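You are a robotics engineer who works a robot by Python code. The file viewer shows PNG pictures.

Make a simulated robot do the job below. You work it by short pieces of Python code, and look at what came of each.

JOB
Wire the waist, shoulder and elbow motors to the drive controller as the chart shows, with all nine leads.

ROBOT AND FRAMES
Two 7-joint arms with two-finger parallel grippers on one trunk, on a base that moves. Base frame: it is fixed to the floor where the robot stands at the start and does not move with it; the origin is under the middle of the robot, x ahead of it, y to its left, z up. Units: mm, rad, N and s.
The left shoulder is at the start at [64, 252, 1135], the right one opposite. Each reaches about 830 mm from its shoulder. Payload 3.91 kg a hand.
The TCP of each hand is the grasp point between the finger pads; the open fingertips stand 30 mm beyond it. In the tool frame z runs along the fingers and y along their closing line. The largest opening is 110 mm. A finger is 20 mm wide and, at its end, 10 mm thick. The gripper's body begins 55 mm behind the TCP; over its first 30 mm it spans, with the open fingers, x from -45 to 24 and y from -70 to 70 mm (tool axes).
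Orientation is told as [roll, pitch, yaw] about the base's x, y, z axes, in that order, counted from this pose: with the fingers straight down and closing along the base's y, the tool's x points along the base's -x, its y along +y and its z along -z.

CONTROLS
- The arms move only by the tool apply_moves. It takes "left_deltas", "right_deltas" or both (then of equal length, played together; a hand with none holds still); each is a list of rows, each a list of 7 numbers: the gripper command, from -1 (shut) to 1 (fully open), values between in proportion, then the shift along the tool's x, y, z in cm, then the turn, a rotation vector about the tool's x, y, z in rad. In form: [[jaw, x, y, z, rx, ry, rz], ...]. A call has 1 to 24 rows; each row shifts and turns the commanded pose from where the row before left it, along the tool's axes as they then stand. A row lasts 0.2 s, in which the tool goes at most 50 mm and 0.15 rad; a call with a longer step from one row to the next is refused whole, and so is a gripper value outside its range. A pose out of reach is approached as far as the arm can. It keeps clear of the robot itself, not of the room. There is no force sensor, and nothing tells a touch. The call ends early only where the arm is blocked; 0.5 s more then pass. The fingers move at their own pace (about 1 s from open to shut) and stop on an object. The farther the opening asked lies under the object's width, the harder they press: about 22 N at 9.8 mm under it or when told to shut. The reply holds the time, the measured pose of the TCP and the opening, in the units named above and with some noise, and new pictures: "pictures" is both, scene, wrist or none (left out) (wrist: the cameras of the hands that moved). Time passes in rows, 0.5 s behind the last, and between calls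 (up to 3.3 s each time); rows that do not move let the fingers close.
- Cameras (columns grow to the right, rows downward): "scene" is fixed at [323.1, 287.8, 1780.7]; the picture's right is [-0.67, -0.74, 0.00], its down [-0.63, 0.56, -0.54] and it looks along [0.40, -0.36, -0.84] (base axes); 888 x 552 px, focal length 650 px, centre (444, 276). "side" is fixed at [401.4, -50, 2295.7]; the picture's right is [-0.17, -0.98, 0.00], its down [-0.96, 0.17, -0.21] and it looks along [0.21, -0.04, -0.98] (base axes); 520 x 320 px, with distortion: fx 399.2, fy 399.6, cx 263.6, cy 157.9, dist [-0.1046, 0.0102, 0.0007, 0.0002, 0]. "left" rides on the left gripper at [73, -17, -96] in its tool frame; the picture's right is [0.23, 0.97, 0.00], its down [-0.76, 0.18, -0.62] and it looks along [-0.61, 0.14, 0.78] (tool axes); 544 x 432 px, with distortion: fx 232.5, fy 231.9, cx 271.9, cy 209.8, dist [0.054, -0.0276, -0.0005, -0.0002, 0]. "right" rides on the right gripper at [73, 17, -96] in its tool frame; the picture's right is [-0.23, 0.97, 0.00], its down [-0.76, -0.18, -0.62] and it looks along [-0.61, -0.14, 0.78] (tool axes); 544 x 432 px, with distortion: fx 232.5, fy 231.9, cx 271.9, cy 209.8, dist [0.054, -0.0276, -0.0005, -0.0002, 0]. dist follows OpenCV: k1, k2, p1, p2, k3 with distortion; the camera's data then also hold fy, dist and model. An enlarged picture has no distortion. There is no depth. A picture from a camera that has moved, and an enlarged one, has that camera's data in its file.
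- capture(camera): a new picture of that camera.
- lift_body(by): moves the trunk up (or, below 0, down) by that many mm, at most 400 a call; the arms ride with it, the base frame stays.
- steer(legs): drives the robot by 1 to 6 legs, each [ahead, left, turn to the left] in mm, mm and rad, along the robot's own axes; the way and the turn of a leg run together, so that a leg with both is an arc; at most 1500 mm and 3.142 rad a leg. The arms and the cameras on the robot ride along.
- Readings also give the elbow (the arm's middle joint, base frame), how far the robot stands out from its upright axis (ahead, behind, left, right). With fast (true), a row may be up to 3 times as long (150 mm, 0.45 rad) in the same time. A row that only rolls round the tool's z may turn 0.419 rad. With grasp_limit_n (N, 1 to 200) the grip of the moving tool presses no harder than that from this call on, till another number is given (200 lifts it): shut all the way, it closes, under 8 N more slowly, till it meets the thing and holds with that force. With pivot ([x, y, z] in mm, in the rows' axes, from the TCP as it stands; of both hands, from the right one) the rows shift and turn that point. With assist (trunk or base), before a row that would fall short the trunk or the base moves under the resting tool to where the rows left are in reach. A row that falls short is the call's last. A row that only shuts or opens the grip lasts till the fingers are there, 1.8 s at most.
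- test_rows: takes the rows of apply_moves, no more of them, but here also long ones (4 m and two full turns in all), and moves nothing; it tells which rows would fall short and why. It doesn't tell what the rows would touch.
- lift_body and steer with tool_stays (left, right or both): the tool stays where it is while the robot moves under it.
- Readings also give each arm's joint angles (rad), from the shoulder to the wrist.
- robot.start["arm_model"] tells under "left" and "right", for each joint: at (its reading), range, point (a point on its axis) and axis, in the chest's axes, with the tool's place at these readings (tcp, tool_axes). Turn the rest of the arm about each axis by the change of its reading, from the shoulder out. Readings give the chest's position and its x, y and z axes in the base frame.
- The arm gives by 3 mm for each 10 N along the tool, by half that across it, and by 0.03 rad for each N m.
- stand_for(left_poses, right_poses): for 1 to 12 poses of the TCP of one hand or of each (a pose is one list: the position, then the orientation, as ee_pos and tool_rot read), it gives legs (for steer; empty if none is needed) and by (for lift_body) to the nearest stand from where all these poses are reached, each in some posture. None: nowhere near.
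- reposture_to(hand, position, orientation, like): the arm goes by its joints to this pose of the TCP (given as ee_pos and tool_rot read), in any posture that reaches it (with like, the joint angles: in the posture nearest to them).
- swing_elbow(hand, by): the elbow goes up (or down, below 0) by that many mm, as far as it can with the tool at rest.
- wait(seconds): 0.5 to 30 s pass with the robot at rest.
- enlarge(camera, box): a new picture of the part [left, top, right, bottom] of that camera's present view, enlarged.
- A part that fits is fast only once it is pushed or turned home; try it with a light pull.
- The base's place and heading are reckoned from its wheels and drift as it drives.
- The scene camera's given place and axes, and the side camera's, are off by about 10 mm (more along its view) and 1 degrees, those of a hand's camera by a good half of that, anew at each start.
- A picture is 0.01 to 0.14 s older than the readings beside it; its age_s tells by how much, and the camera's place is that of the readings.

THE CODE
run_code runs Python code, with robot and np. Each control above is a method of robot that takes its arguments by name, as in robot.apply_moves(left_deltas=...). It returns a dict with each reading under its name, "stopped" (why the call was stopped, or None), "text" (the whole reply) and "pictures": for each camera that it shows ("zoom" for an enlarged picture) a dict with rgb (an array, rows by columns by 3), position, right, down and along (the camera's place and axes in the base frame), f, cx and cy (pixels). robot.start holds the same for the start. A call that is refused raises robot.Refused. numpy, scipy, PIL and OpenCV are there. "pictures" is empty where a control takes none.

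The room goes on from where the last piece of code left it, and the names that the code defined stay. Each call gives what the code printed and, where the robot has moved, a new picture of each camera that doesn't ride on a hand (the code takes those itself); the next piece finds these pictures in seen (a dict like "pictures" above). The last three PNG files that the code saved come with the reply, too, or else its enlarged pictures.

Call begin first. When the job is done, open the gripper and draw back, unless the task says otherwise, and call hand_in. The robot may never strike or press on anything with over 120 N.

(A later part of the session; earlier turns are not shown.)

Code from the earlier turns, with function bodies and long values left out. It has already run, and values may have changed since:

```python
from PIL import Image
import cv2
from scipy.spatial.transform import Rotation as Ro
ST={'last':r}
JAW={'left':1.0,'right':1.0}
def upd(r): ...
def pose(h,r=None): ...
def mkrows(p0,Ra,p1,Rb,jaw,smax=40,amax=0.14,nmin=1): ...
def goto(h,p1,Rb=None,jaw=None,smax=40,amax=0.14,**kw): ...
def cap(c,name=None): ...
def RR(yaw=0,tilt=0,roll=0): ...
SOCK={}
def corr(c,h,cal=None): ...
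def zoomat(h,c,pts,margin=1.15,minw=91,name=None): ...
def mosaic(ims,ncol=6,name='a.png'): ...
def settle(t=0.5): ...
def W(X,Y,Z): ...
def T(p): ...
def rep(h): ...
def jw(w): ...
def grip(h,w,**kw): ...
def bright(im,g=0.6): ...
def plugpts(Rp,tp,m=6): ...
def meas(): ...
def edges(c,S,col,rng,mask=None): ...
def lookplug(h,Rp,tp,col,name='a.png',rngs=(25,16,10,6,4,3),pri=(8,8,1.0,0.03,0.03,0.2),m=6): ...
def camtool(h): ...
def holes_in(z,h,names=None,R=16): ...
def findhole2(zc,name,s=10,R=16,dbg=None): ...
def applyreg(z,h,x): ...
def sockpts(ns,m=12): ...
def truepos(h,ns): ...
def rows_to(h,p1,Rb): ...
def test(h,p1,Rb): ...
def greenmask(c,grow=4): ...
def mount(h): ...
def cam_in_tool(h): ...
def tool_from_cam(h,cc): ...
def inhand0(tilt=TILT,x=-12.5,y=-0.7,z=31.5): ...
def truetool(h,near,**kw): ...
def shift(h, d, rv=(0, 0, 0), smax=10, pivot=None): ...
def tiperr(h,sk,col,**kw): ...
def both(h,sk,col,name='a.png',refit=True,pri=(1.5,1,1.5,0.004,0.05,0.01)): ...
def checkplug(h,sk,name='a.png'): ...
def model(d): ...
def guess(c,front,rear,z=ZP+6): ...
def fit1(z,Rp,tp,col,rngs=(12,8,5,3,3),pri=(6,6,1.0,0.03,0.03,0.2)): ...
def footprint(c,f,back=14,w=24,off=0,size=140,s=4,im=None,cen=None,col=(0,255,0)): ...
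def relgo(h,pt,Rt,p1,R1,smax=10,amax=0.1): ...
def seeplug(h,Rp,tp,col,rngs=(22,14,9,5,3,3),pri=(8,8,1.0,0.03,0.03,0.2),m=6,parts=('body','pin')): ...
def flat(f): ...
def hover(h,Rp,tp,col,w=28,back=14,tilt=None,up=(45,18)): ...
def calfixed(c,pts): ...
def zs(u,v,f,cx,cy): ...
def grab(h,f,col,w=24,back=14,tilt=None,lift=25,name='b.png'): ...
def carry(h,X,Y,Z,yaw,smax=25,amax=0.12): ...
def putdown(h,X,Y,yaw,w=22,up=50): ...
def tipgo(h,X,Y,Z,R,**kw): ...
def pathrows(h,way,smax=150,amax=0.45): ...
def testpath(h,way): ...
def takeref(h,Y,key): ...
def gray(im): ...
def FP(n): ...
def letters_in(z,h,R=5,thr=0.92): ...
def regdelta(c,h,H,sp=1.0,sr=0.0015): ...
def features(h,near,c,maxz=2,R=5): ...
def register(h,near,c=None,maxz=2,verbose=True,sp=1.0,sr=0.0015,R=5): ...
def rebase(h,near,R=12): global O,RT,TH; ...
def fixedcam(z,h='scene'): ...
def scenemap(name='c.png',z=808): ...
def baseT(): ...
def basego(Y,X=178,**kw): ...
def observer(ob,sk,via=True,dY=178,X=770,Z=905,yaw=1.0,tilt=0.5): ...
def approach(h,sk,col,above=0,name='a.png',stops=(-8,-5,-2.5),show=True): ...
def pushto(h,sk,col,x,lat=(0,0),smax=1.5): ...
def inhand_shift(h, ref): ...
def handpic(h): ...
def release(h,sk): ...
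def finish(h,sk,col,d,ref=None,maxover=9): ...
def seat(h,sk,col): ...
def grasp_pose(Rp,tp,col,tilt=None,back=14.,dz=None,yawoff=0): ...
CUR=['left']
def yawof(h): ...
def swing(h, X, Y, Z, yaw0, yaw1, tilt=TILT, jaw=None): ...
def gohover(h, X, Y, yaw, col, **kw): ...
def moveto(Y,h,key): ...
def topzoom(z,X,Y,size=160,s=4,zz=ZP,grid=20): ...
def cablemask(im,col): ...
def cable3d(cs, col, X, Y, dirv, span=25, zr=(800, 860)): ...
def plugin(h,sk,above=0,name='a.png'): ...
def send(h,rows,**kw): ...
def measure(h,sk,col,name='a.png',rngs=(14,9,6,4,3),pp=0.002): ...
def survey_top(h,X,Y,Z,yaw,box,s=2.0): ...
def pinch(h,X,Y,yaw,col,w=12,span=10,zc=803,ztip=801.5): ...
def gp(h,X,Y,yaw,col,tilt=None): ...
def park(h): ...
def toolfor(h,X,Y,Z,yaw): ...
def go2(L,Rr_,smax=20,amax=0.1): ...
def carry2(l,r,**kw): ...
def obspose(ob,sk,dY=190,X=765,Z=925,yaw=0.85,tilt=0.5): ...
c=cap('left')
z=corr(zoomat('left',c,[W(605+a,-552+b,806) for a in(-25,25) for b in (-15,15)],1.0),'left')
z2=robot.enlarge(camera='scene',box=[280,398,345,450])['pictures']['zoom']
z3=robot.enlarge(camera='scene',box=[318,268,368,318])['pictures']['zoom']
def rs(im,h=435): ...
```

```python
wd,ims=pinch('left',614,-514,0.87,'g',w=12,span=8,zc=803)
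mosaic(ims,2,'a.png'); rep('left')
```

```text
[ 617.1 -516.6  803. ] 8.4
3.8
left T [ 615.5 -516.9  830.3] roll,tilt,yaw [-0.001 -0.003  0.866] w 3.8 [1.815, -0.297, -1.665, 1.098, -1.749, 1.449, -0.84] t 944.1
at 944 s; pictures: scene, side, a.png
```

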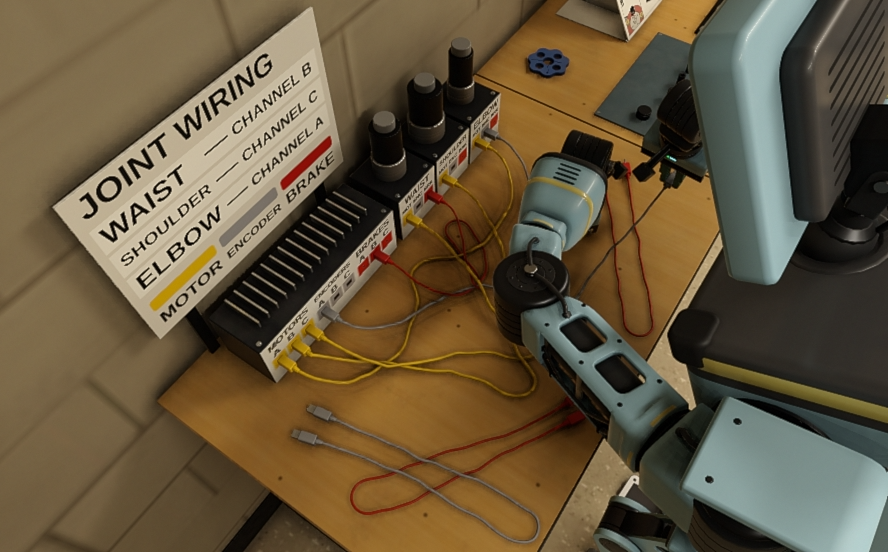

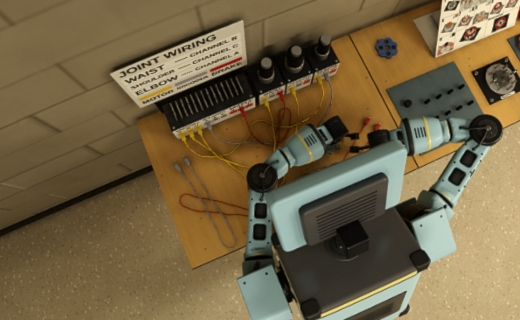

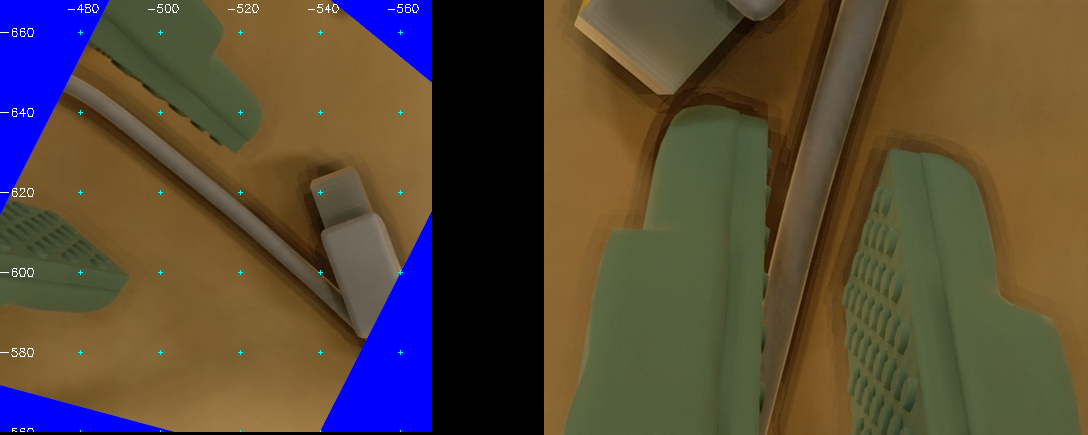

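```python
shift('left',[0,0,4],smax=4)
ims=[]
for X,Y,yw in [(598,-484,1.15),(580,-455,1.44)]:
    goto('left',W(X,Y,835),RR(yw,0),smax=8,amax=0.06); settle()
    c=corr(cap('left'),'left'); ims.append(bright(c['rgb']))
mosaic(ims,2,'a.png')
z=robot.enlarge(camera='scene',box=[500,190,660,310])['pictures']['zoom']
Image.fromarray(bright(z['rgb'])).save('b.png')
```

```text
at 948 s; pictures: scene, side, a.png, b.png
```

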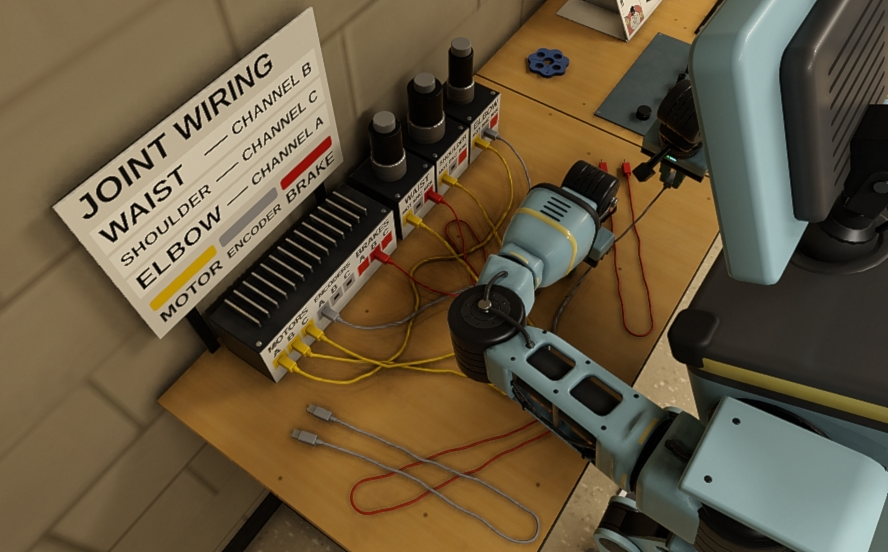

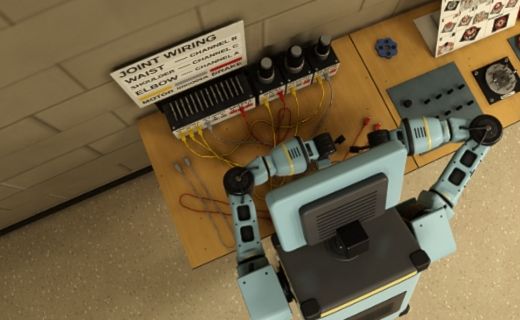

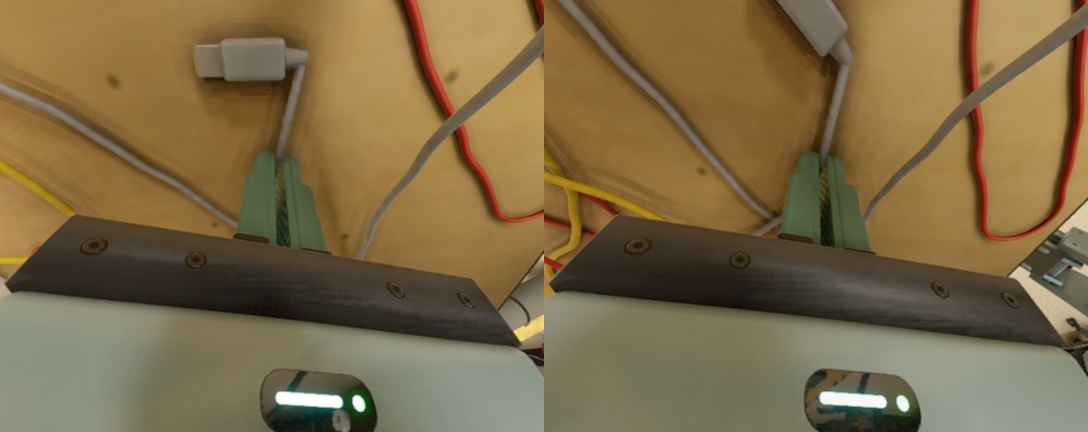

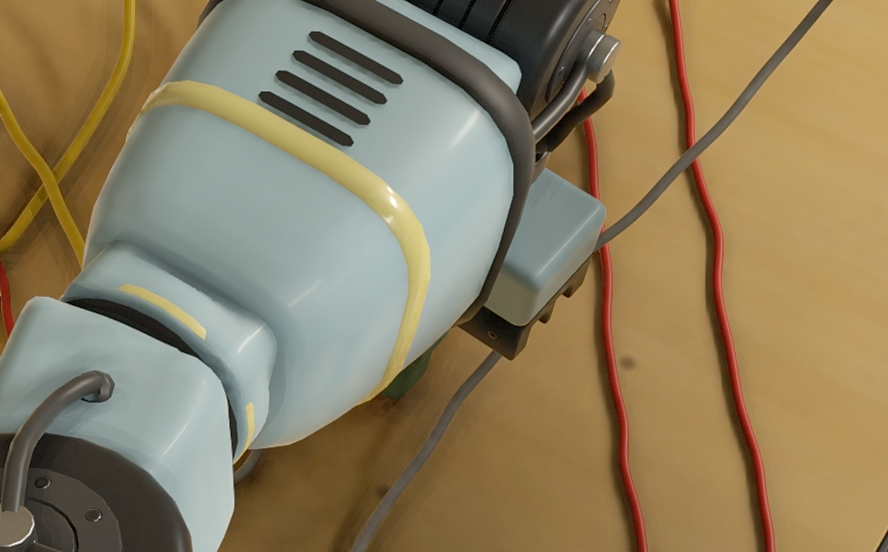

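```python
shift('left',[0,0,-3],smax=3); grip('left',12); settle(); shift('left',[0,0,60],smax=20)
swing('left',585,-520,905,1.44,-0.8,0.3,jaw=jw(32)); settle(); rep('left')
c=cap('left'); z=corr(zoomat('left',c,[W(590+a,-528+b,806) for a in(-40,40) for b in (-40,40)],1.0),'left')
mosaic([bright(z['rgb']),topzoom(z,590,-528,size=108)],2,'a.png')
```

```text
STOPPED stopped in row 2 (left hand): the arm was blocked; the commanded pose is now the measured one
left T [ 599.5 -482.6  897.6] roll,tilt,yaw [0.077 0.152 0.424] w 32.0 [1.89, -0.244, -1.676, 1.312, -1.763, 1.602, -1.124] t 954.9
at 955 s; pictures: scene, side, a.png
```

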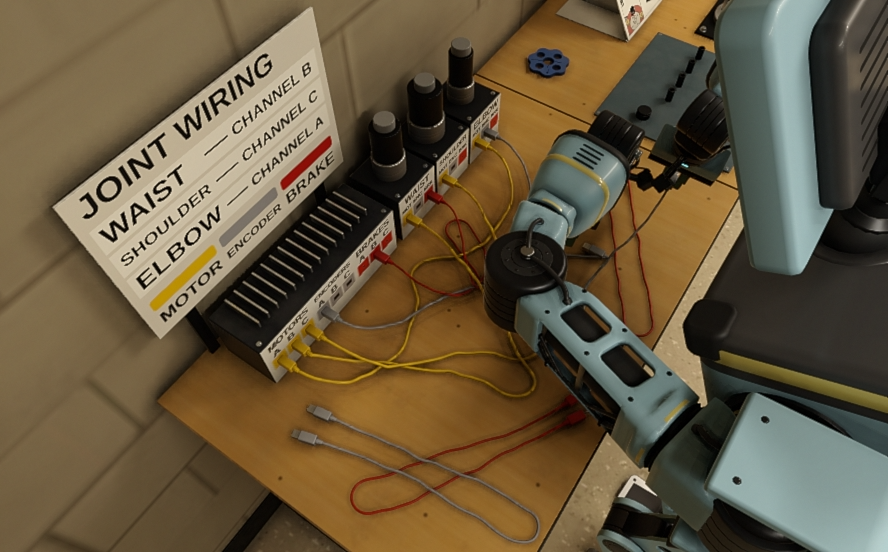

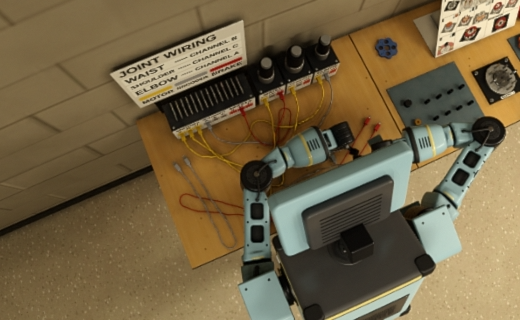

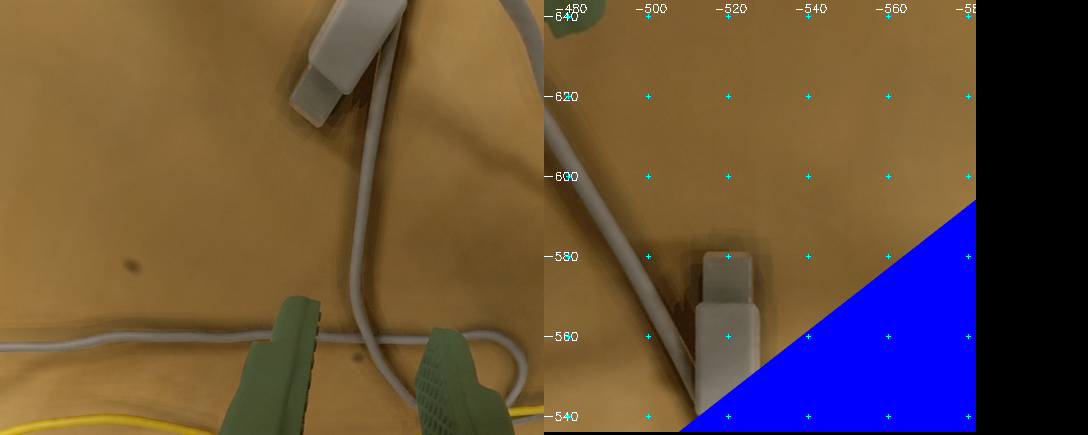

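```python
print(ST['last']['text'])
rep('right'); rep('left')
cl=cap('left'); cr=cap('right')
print('left cam',T(cl['position']).round(0),'right cam',T(cr['position']).round(0))
z=robot.enlarge(camera='scene',box=[600,110,740,210])['pictures']['zoom']
Image.fromarray(bright(z['rgb'])).save('b.png')
mosaic([bright(cl['rgb']),bright(cr['rgb'])],2,'a.png')
```

```text
clock: 954.9
left_ee_pos: [697.3, -335.1, 897.6]
left_tool_rot: [0.077, -0.152, 0.642]
left_width: 32.0
left_joint angles: [1.89, -0.244, -1.676, 1.312, -1.763, 1.602, -1.124]
left_elbow: [591.3, -69.0, 1117.2]
right_ee_pos: [633.0, -524.9, 927.4]
right_tool_rot: [0.102, -0.308, -1.293]
right_width: 14.0
right_joint angles: [2.18, 1.152, -1.986, 2.55, -1.92, 1.642, -0.255]
right_elbow: [576.1, -774.6, 1174.0]
trunk travel left (down, up): [-399.0, 115.0]
robot x, y, heading: [257.5, -287.9, 0.199]
stands out: [464.0, 283.0, 319.0, 613.0]
chest position: [295.9, -276.6, 1165.1]
chest axes: [[0.89, 0.1797, -0.4191], [-0.1979, 0.9802, 0.0001], [0.4108, 0.0829, 0.9079]]
right T [ 495.7 -654.   927.4] roll,tilt,yaw [ 0.102  0.308 -1.511] w 14.0 [2.18, 1.152, -1.986, 2.55, -1.92, 1.642, -0.255] t 954.9
left T [ 599.5 -482.6  897.6] roll,tilt,yaw [0.077 0.152 0.424] w 32.0 [1.89, -0.244, -1.676, 1.312, -1.763, 1.602, -1.124] t 954.9
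left cam [ 530. -540.  980.] right cam [ 497. -555.  998.]
at 955 s; pictures: b.png, a.png
```

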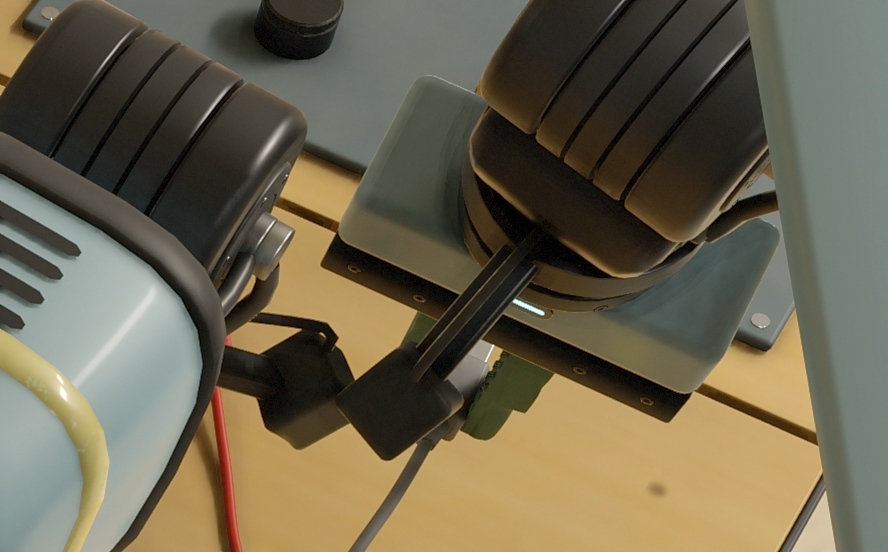

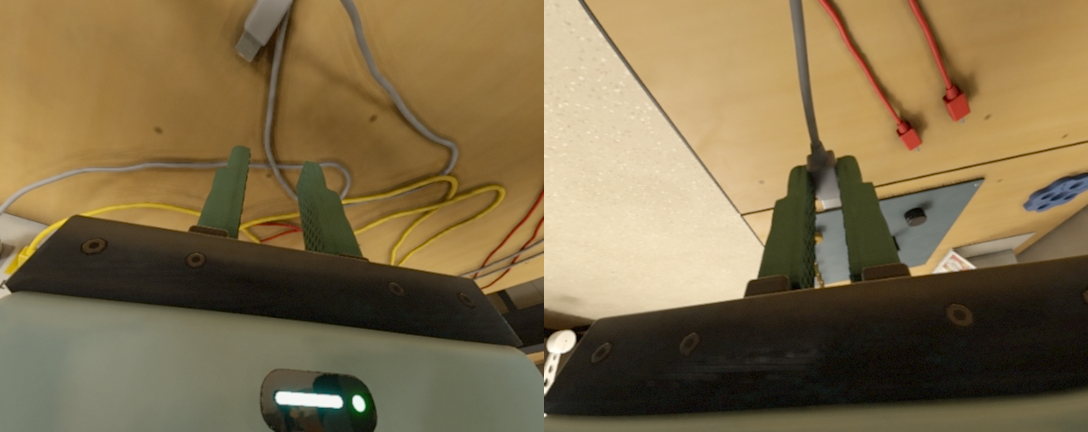

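```python
r=shift('left',[35,25,0],smax=8); settle(); rep('left'); rep('right')
print(r['stopped'])
```

```text
left T [ 632.4 -458.8  897.9] roll,tilt,yaw [0.07  0.153 0.42 ] w 32.0 [1.895, -0.175, -1.667, 1.299, -1.77, 1.588, -1.21] t 957.3
right T [ 496.5 -654.5  925.2] roll,tilt,yaw [ 0.085  0.325 -1.528] w 14.0 [2.176, 1.129, -1.99, 2.531, -1.904, 1.66, -0.236] t 957.3
None
at 957 s; pictures: scene, side
```

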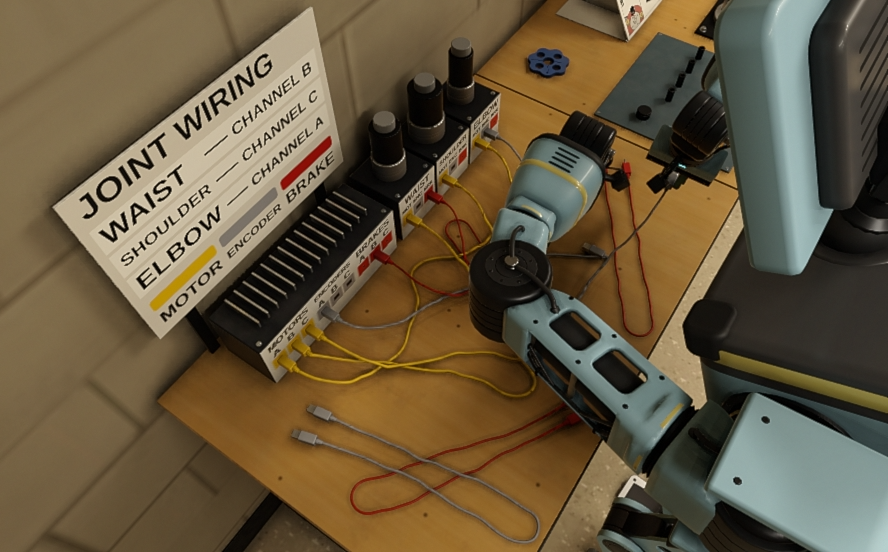

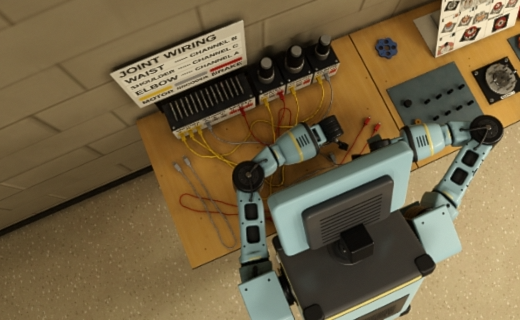

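```python
def spheres(h,p,R):
    s=1 if h=='right' else -1
    L=[((73,17*s,-96),28),((84,19*s,-110),28),((45,10*s,-125),20),((0,0,5),24),((0,0,-30),32),((0,0,-140),48),((0,0,-200),55),((0,0,-250),60)]
    L+=[((-10,y,z),38) for y in(-48,0,48) for z in (-85,-100)]
    return np.array([p+R@np.array(a,float) for a,_ in L]),np.array([r for _,r in L],float)
def gap(pl,pr):
    A,ra=spheres('left',*pl); B,rb=spheres('right',*pr)
    return (np.linalg.norm(A[:,None]-B[None],axis=2)-ra[:,None]-rb[None]).min()
def play(h,rows):
    p,R=pose(h); out=[(p.copy(),R.copy())]
    for r in rows:
        p=p+R@np.array(r[1:4])*10; R=R@Ro.from_rotvec(r[4:7]).as_matrix(); out.append((p,R))
    return out
class TooClose(Exception): pass
def guard(lrows,rrows,lim=12):
    n=max(len(lrows or []),len(rrows or [])); z=[[0]*7]*n
    g=np.array([gap(a,b) for a,b in zip(play('left',lrows or z),play('right',rrows or z))])
    if g.min()<lim and g.min()<g[0]-1.5: raise TooClose('hands would come within %.0f mm at row %d of %d'%(g.min(),g.argmin(),n))
    return g
_send0=send
def send(h,rows,**kw):
    guard(rows if h=='left' else None,rows if h=='right' else None)
    r=_send0(h,rows,**kw)
    if r['stopped'] and r['stopped']!='short': raise RuntimeError('blocked: '+str(r['stopped']))
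    return r
def go2(L,Rr_,smax=20,amax=0.1):
    tg={'left':L,'right':Rr_}; n=1
    for h in tg:
        p,R=pose(h); n=max(n,len(mkrows(p,R,tg[h][0],tg[h][1],JAW[h],smax,amax)))
    rows={h:mkrows(*pose(h),tg[h][0],tg[h][1],JAW[h],1e9,1e9,nmin=n) for h in tg}
    guard(rows['left'],rows['right'])
    for i in range(0,n,24):
        r=upd(robot.apply_moves(left_deltas=rows['left'][i:i+24],right_deltas=rows['right'][i:i+24],pictures='none'))
        ls=[l for l in r['text'].split('\n') if 'short' in l]
        if r['stopped']: raise RuntimeError('blocked: '+str(r['stopped']))
        if ls: print('STOP',ls); return False
    return True
print('gap now',gap(pose('left'),pose('right')))
for sk in ['Wg','Bg']:
  for yw in (0.7,0.85):
    print(sk,yw,gap(obspose('left',sk,yaw=yw),toolfor('right',850,SOCK[sk][1],850,0)))
goto('left',W(640,-400,960),RR(0.3,0.1),smax=20); goto('left',W(600,-100,1050),RR(0.3,0.1)); 
carry('right',500,-680,900,-1.65,smax=10); settle(); rep('right')
scenemap('c.png')
```

```text
gap now -1.290043073877328
Wg 0.7 85.80016431207963
Wg 0.85 90.77797050477477
Bg 0.7 85.80016431207966
Bg 0.85 90.7779705047748
right T [ 502.  -658.1  928.2] roll,tilt,yaw [-0.001  0.295 -1.651] w 14.0 [2.173, 1.126, -1.951, 2.435, -1.754, 1.658, -0.197] t 962.2
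at 962 s; pictures: scene, side, c.png
```

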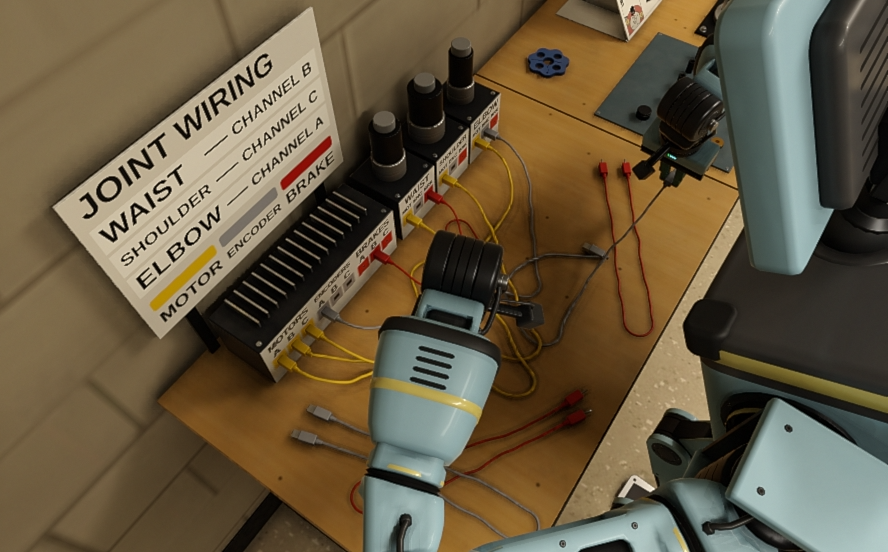

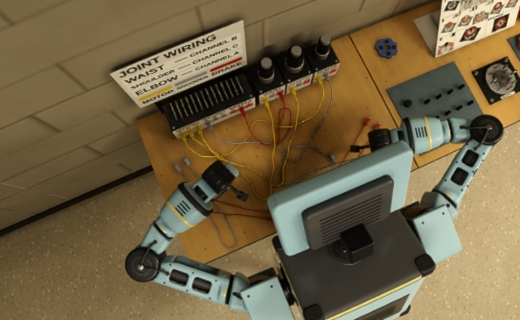

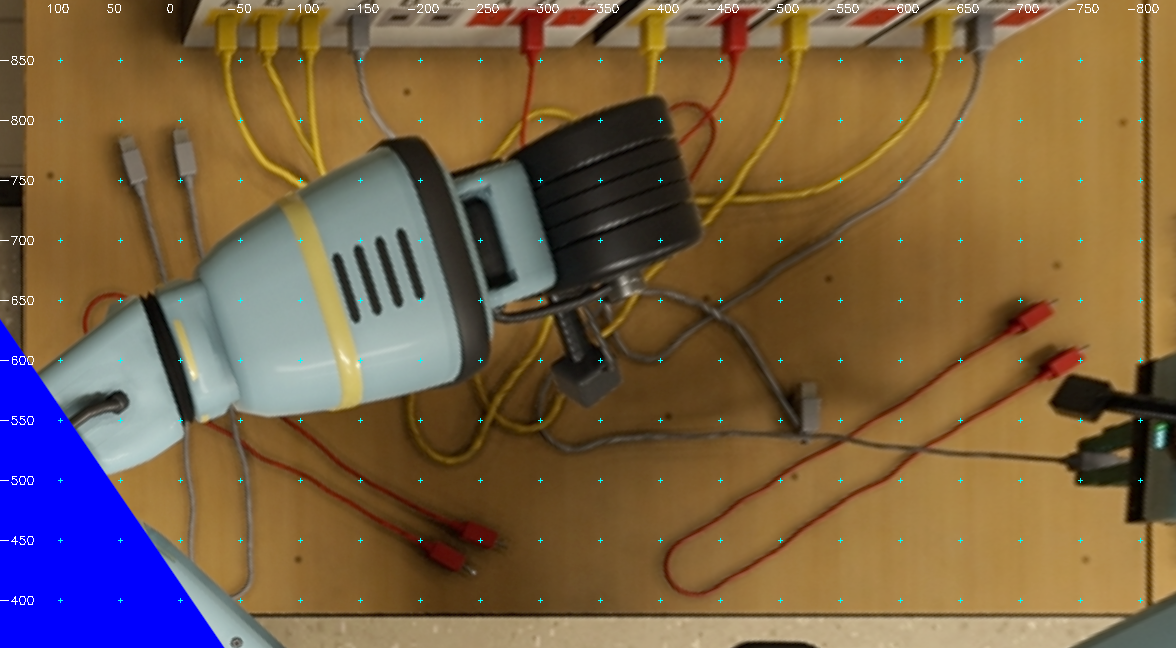

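```python
park('left')
def midzoom(box=(440,170,720,400)):
    return bright(robot.enlarge(camera='scene',box=list(box))['pictures']['zoom']['rgb'])
ims=[]
for (X,Y,Z) in [(500,-730,930),(510,-775,965)]:
    carry('right',X,Y,Z,-1.65,smax=10); settle(); rep('right'); ims.append(midzoom())
mosaic(ims,2,'a.png')
```

```text
right T [ 502.  -705.5  956.9] roll,tilt,yaw [-0.001  0.304 -1.654] w 14.0 [2.281, 1.318, -1.862, 2.442, -1.682, 1.773, -0.4] t 965.8
right T [ 512.6 -752.4  992.5] roll,tilt,yaw [ 0.001  0.301 -1.645] w 14.0 [2.365, 1.436, -1.77, 2.358, -1.628, 1.874, -0.627] t 967.9
at 968 s; pictures: scene, side, a.png
```

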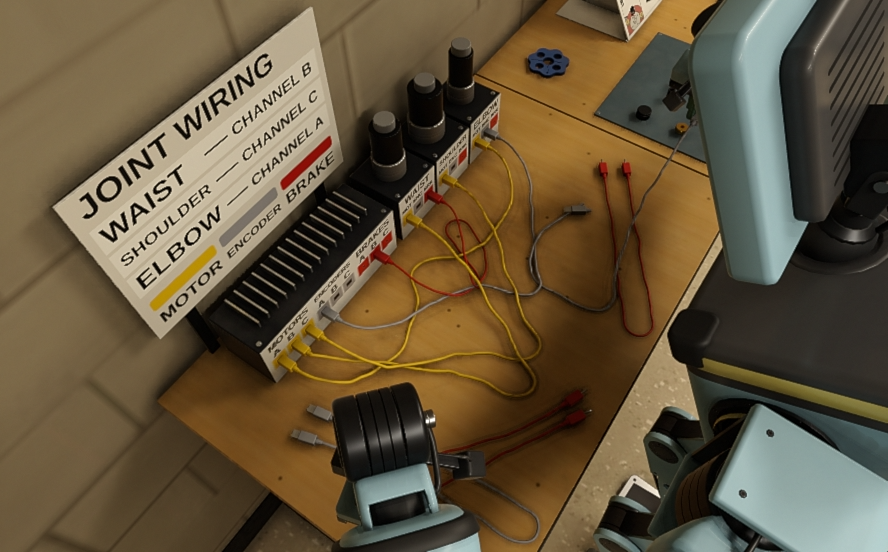

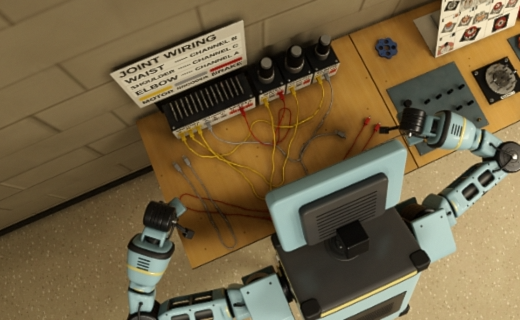

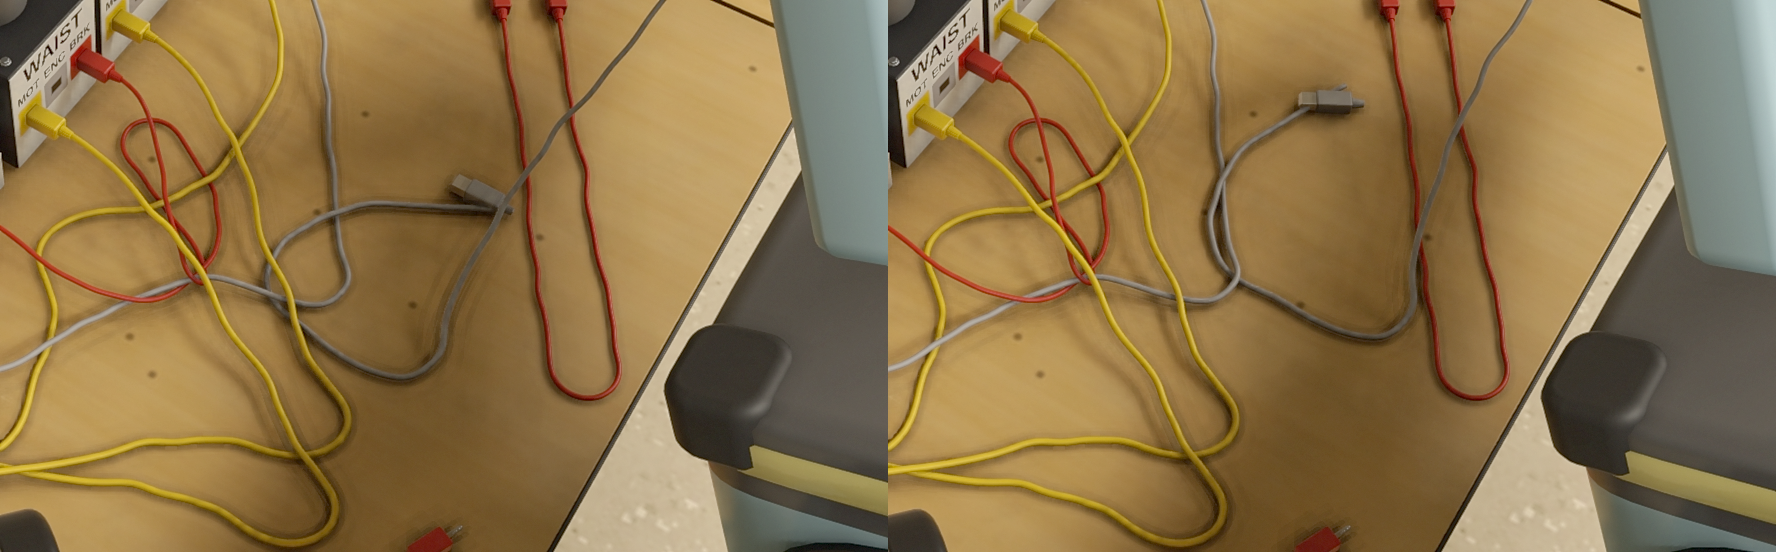

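```python
Image.fromarray(midzoom((545,188,615,232))).save('a.png'); scenemap('c.png')
```

```text
at 968 s; pictures: a.png, c.png
```

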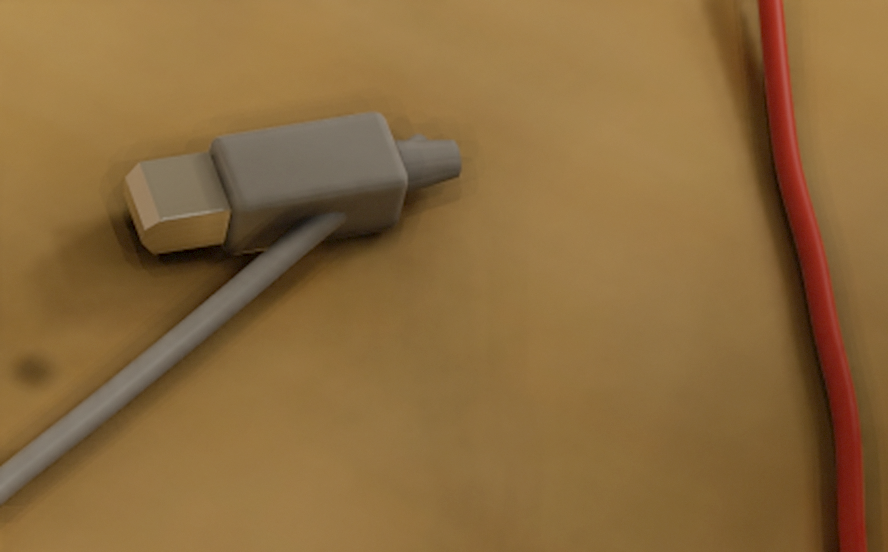

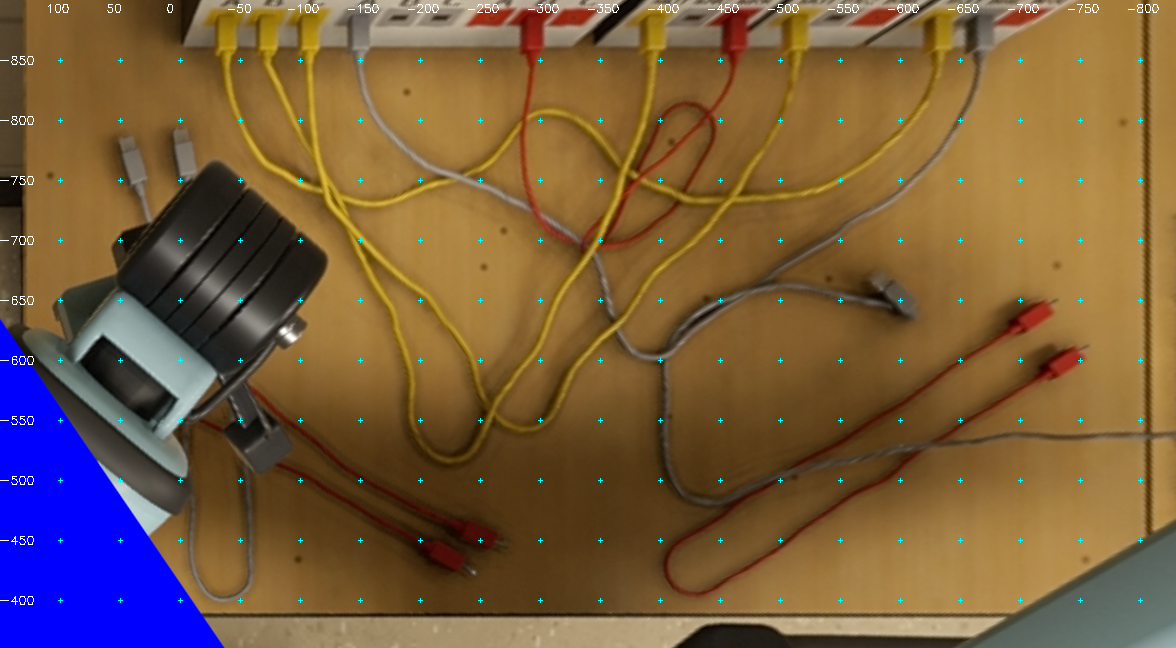

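```python
ims=[]
for k in range(4):
    upd(robot.wait(seconds=0.5)); ims.append(cv2.resize(midzoom((520,175,630,245)),None,fx=0.6,fy=0.6,interpolation=cv2.INTER_AREA))
mosaic(ims,2,'a.png')
```

```text
at 970 s; pictures: scene, side, a.png
```

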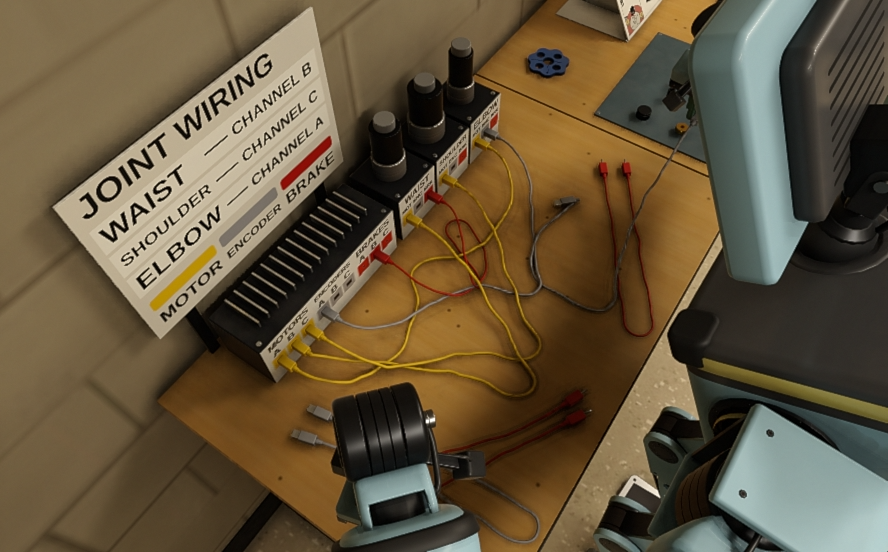

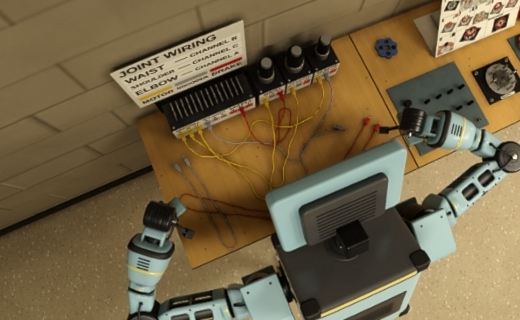

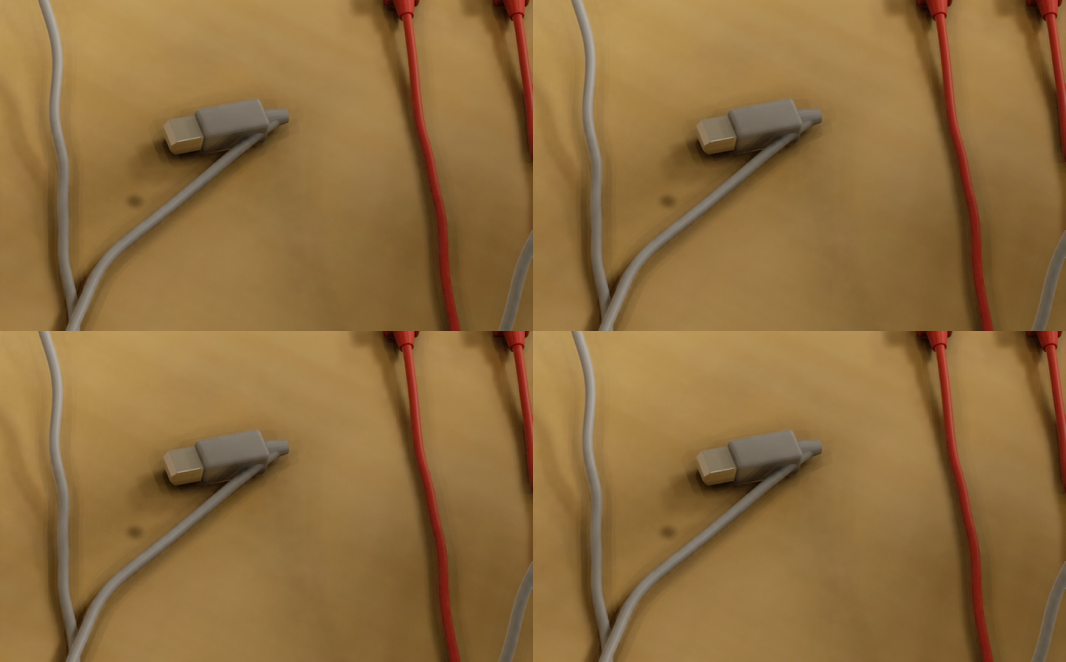

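```python
CUR[0]='left'
print(testpath('left',[(W(600,-200,1050),RR(0.3,0.1)),(W(670,-575,900),RR(0.9,0.0)),(W(672,-575,832),RR(0.9,0.0)),(W(690,-615,832),RR(0,0.0)),(W(675,-648,832),RR(-0.7,0.0)),(W(655,-630,834),RR(-0.7,0.3))])[:500])
for p,R in [(W(670,-575,900),RR(0.9,0.0)),(W(672,-575,832),RR(0.9,0.0)),(W(690,-615,832),RR(0,0.0)),(W(675,-648,832),RR(-0.7,0.0)),(W(655,-630,880),RR(-0.7,0.3))]:
    print(round(gap((p,R),pose('right'))),end=' ')
goto('left',W(620,-200,1040),RR(0.3,0.1),jaw=jw(30)); goto('left',W(665,-500,950),RR(0.8,0.0)); goto('left',W(665,-582,875),RR(0.9,0.0),smax=20); settle(); rep('left')
c=cap('left'); z=corr(zoomat('left',c,[W(655+a,-592+b,806) for a in(-35,35) for b in (-35,35)],1.0),'left')
mosaic([bright(z['rgb']),topzoom(z,655,-592,size=108)],2,'a.png')
```

```text
left hand would fall short: row 3, 4, 5, 6, 7 (row 3: the arm would meet the robot's body; short by 78.0 mm and 0.105 rad; no clear posture reaches the last pose from here; it does with the base 0.0 mm ahead and -100.0 to the left; it does with the tool turned by [-0.489, -0.157, -0.105] rad about the base axes; with assist the robot looks for a place from which the rows are in reach)
54 60 65 45 3 SHORT left hand out of reach, approached as far as the arm can: row 1 (row 1: the arm would meet the robot's body; short by 17.0 mm and 0.017 rad)
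left T [ 664.2 -501.8  949.3] roll,tilt,yaw [0.    0.004 0.795] w 30.6 [2.021, -0.276, -1.545, 1.018, -1.602, 1.592, -1.035] t 975.3
at 975 s; pictures: scene, side, a.png
```

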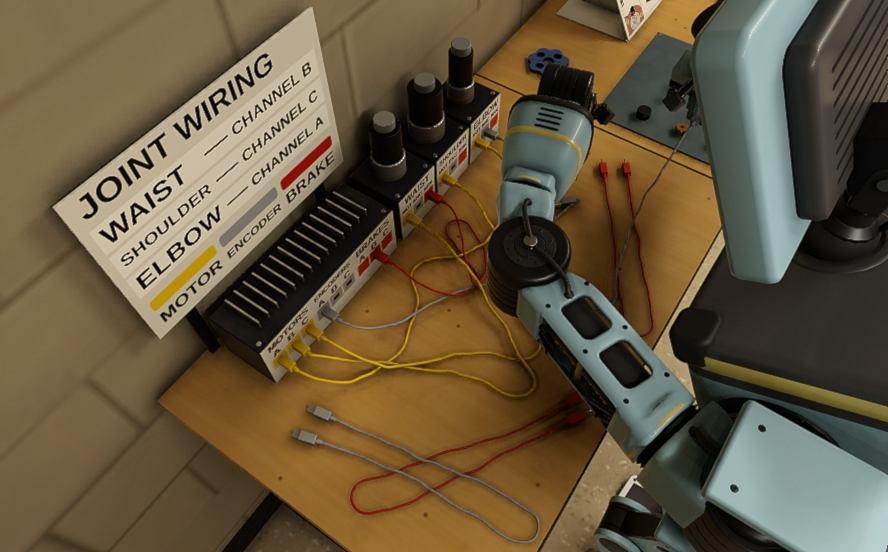

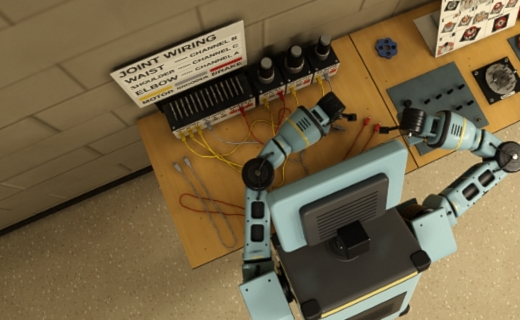

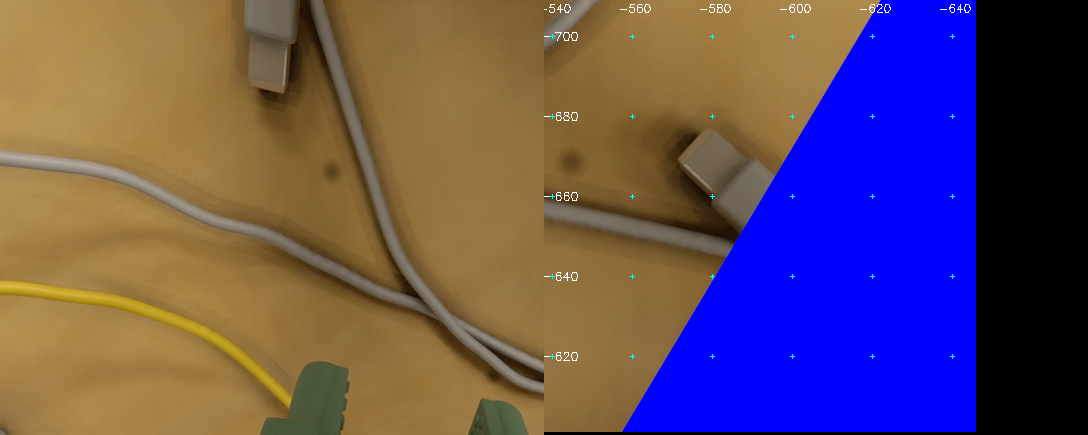

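```python
goto('left',W(640,-300,1020),RR(0.3,0.1))
print(baseT())
```

```text
(array([ 180.243, -341.481]), np.float64(-0.018739967422098464))
at 977 s; pictures: scene, side
```

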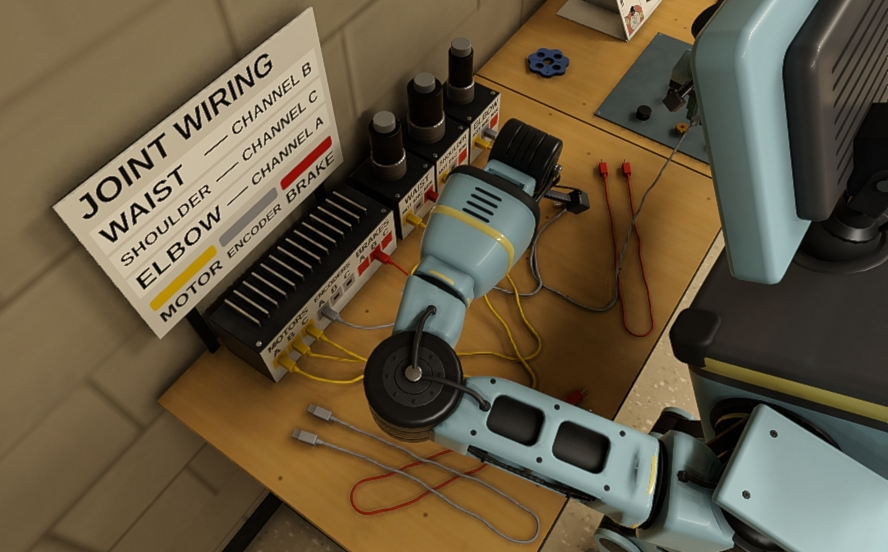

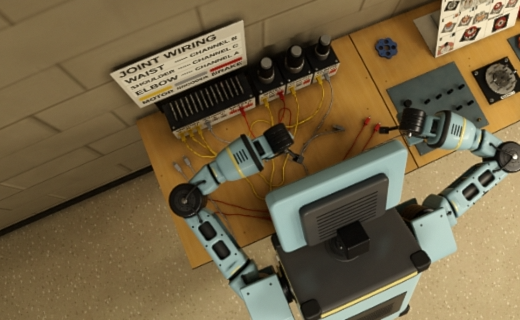

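```python
goto('left',W(640,-230,1020),RR(0.1,0.2))
basego(-492,tool_stays='right')
s=SOCK['Wg'][1]
goto('left',W(640,s,1020),RR(0,0.4),jaw=1.0); goto('left',W(680,s,970),RR(0,0.5)); settle(); rebase('left',W(*SOCK['Wg']),R=16)
c,x,H=register('left',W(*SOCK['Wg'])); rep('right')
print(testpath('left',[(W(670,-575,900),RR(0.9,0.0)),(W(672,-575,832),RR(0.9,0.0)),(W(690,-615,832),RR(0,0.0)),(W(675,-648,832),RR(-0.7,0.0)),(W(655,-630,834),RR(-0.7,0.3))])[:500])
```

```text
base (array([ 173.371, -487.341]), np.float64(-0.016739967422098462))
left reg ['Wg', 'Cr'] 30 [-0.62  1.42 -0.95] [-1.  -2.4  1.2] 0.07
rebase [ 0.9 -1.6] -0.0014 dz 0.7 32 res 0.4623724502115881
left reg ['Wg', 'Cr'] 26 [-0.06  0.08 -0.81] [-1.  -2.  -0.3] 0.06
right T [ 512.  -752.5  992.5] roll,tilt,yaw [-0.001  0.304 -1.644] w 14.0 [2.327, 0.935, -1.737, 2.405, -1.428, 1.792, -0.068] t 983.8
every row is in reach
at 984 s; pictures: scene, side, 2388_zoom.png, 2390_zoom.png, 2391_zoom.png
```

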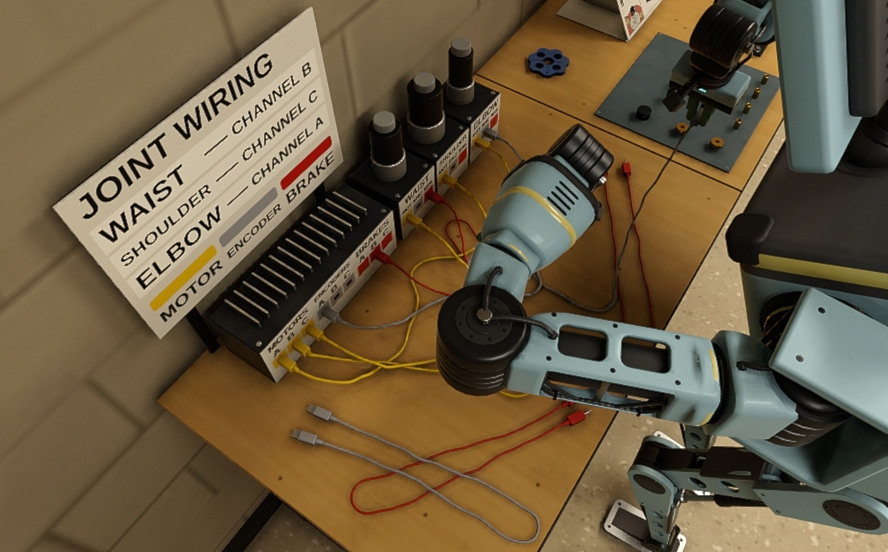

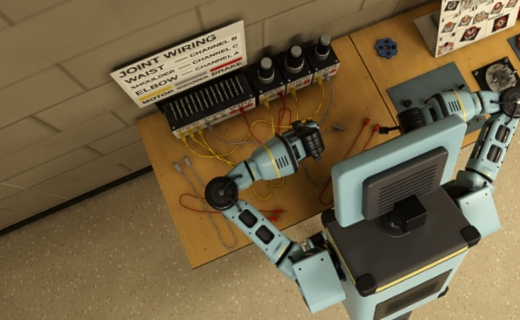

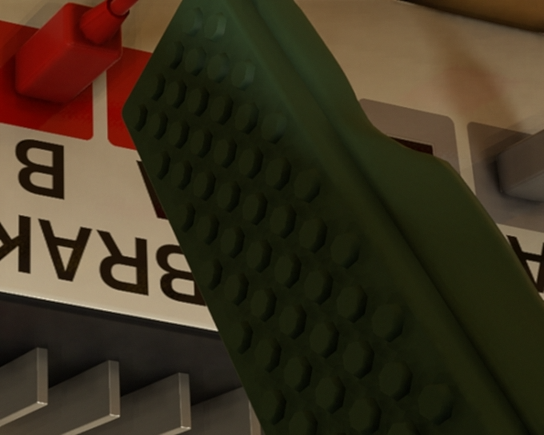

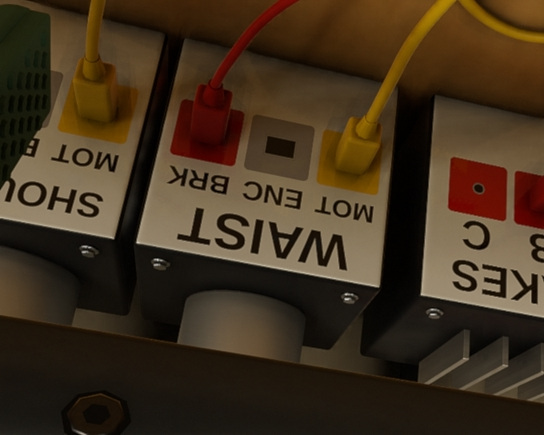

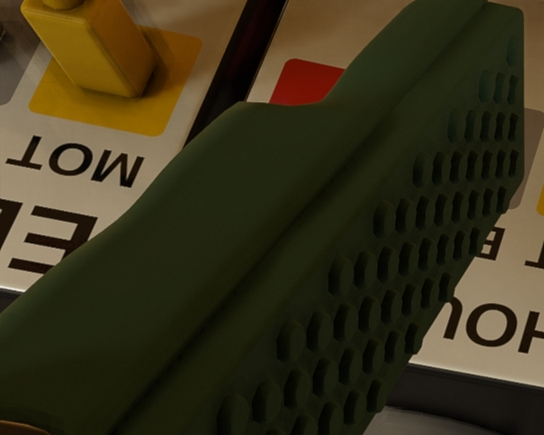

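```python
carry('right',505,-765,965,-0.9,smax=8,amax=0.08); settle()
for p,R in [(W(670,-575,900),RR(0.9,0.0)),(W(672,-575,832),RR(0.9,0.0)),(W(690,-615,832),RR(0,0.0)),(W(675,-648,832),RR(-0.7,0.0)),(W(655,-630,880),RR(-0.7,0.3))]:
    print(round(gap((p,R),pose('right'))),end=' ')
CUR[0]='left'
goto('left',W(665,-500,950),RR(0.6,0.1),jaw=jw(30)); goto('left',W(662,-586,872),RR(0.8,0.0),smax=20); settle(); rep('left')
c=cap('left'); z=corr(zoomat('left',c,[W(655+a,-592+b,806) for a in(-35,35) for b in (-35,35)],1.0),'left')
mosaic([bright(z['rgb']),topzoom(z,655,-592,size=108)],2,'a.png')
```

```text
SHORT right hand out of reach, approached as far as the arm can: row 6 (row 6: joint 4 at its end (1 is at the shoulder); short by 3.0 mm and 0.035 rad)
64 93 81 52 47 left T [ 662.9 -586.5  869.8] roll,tilt,yaw [-0.001  0.01   0.797] w 30.2 [1.847, -0.063, -1.548, 1.276, -1.775, 1.552, -0.988] t 989.8
at 990 s; pictures: scene, side, a.png
```

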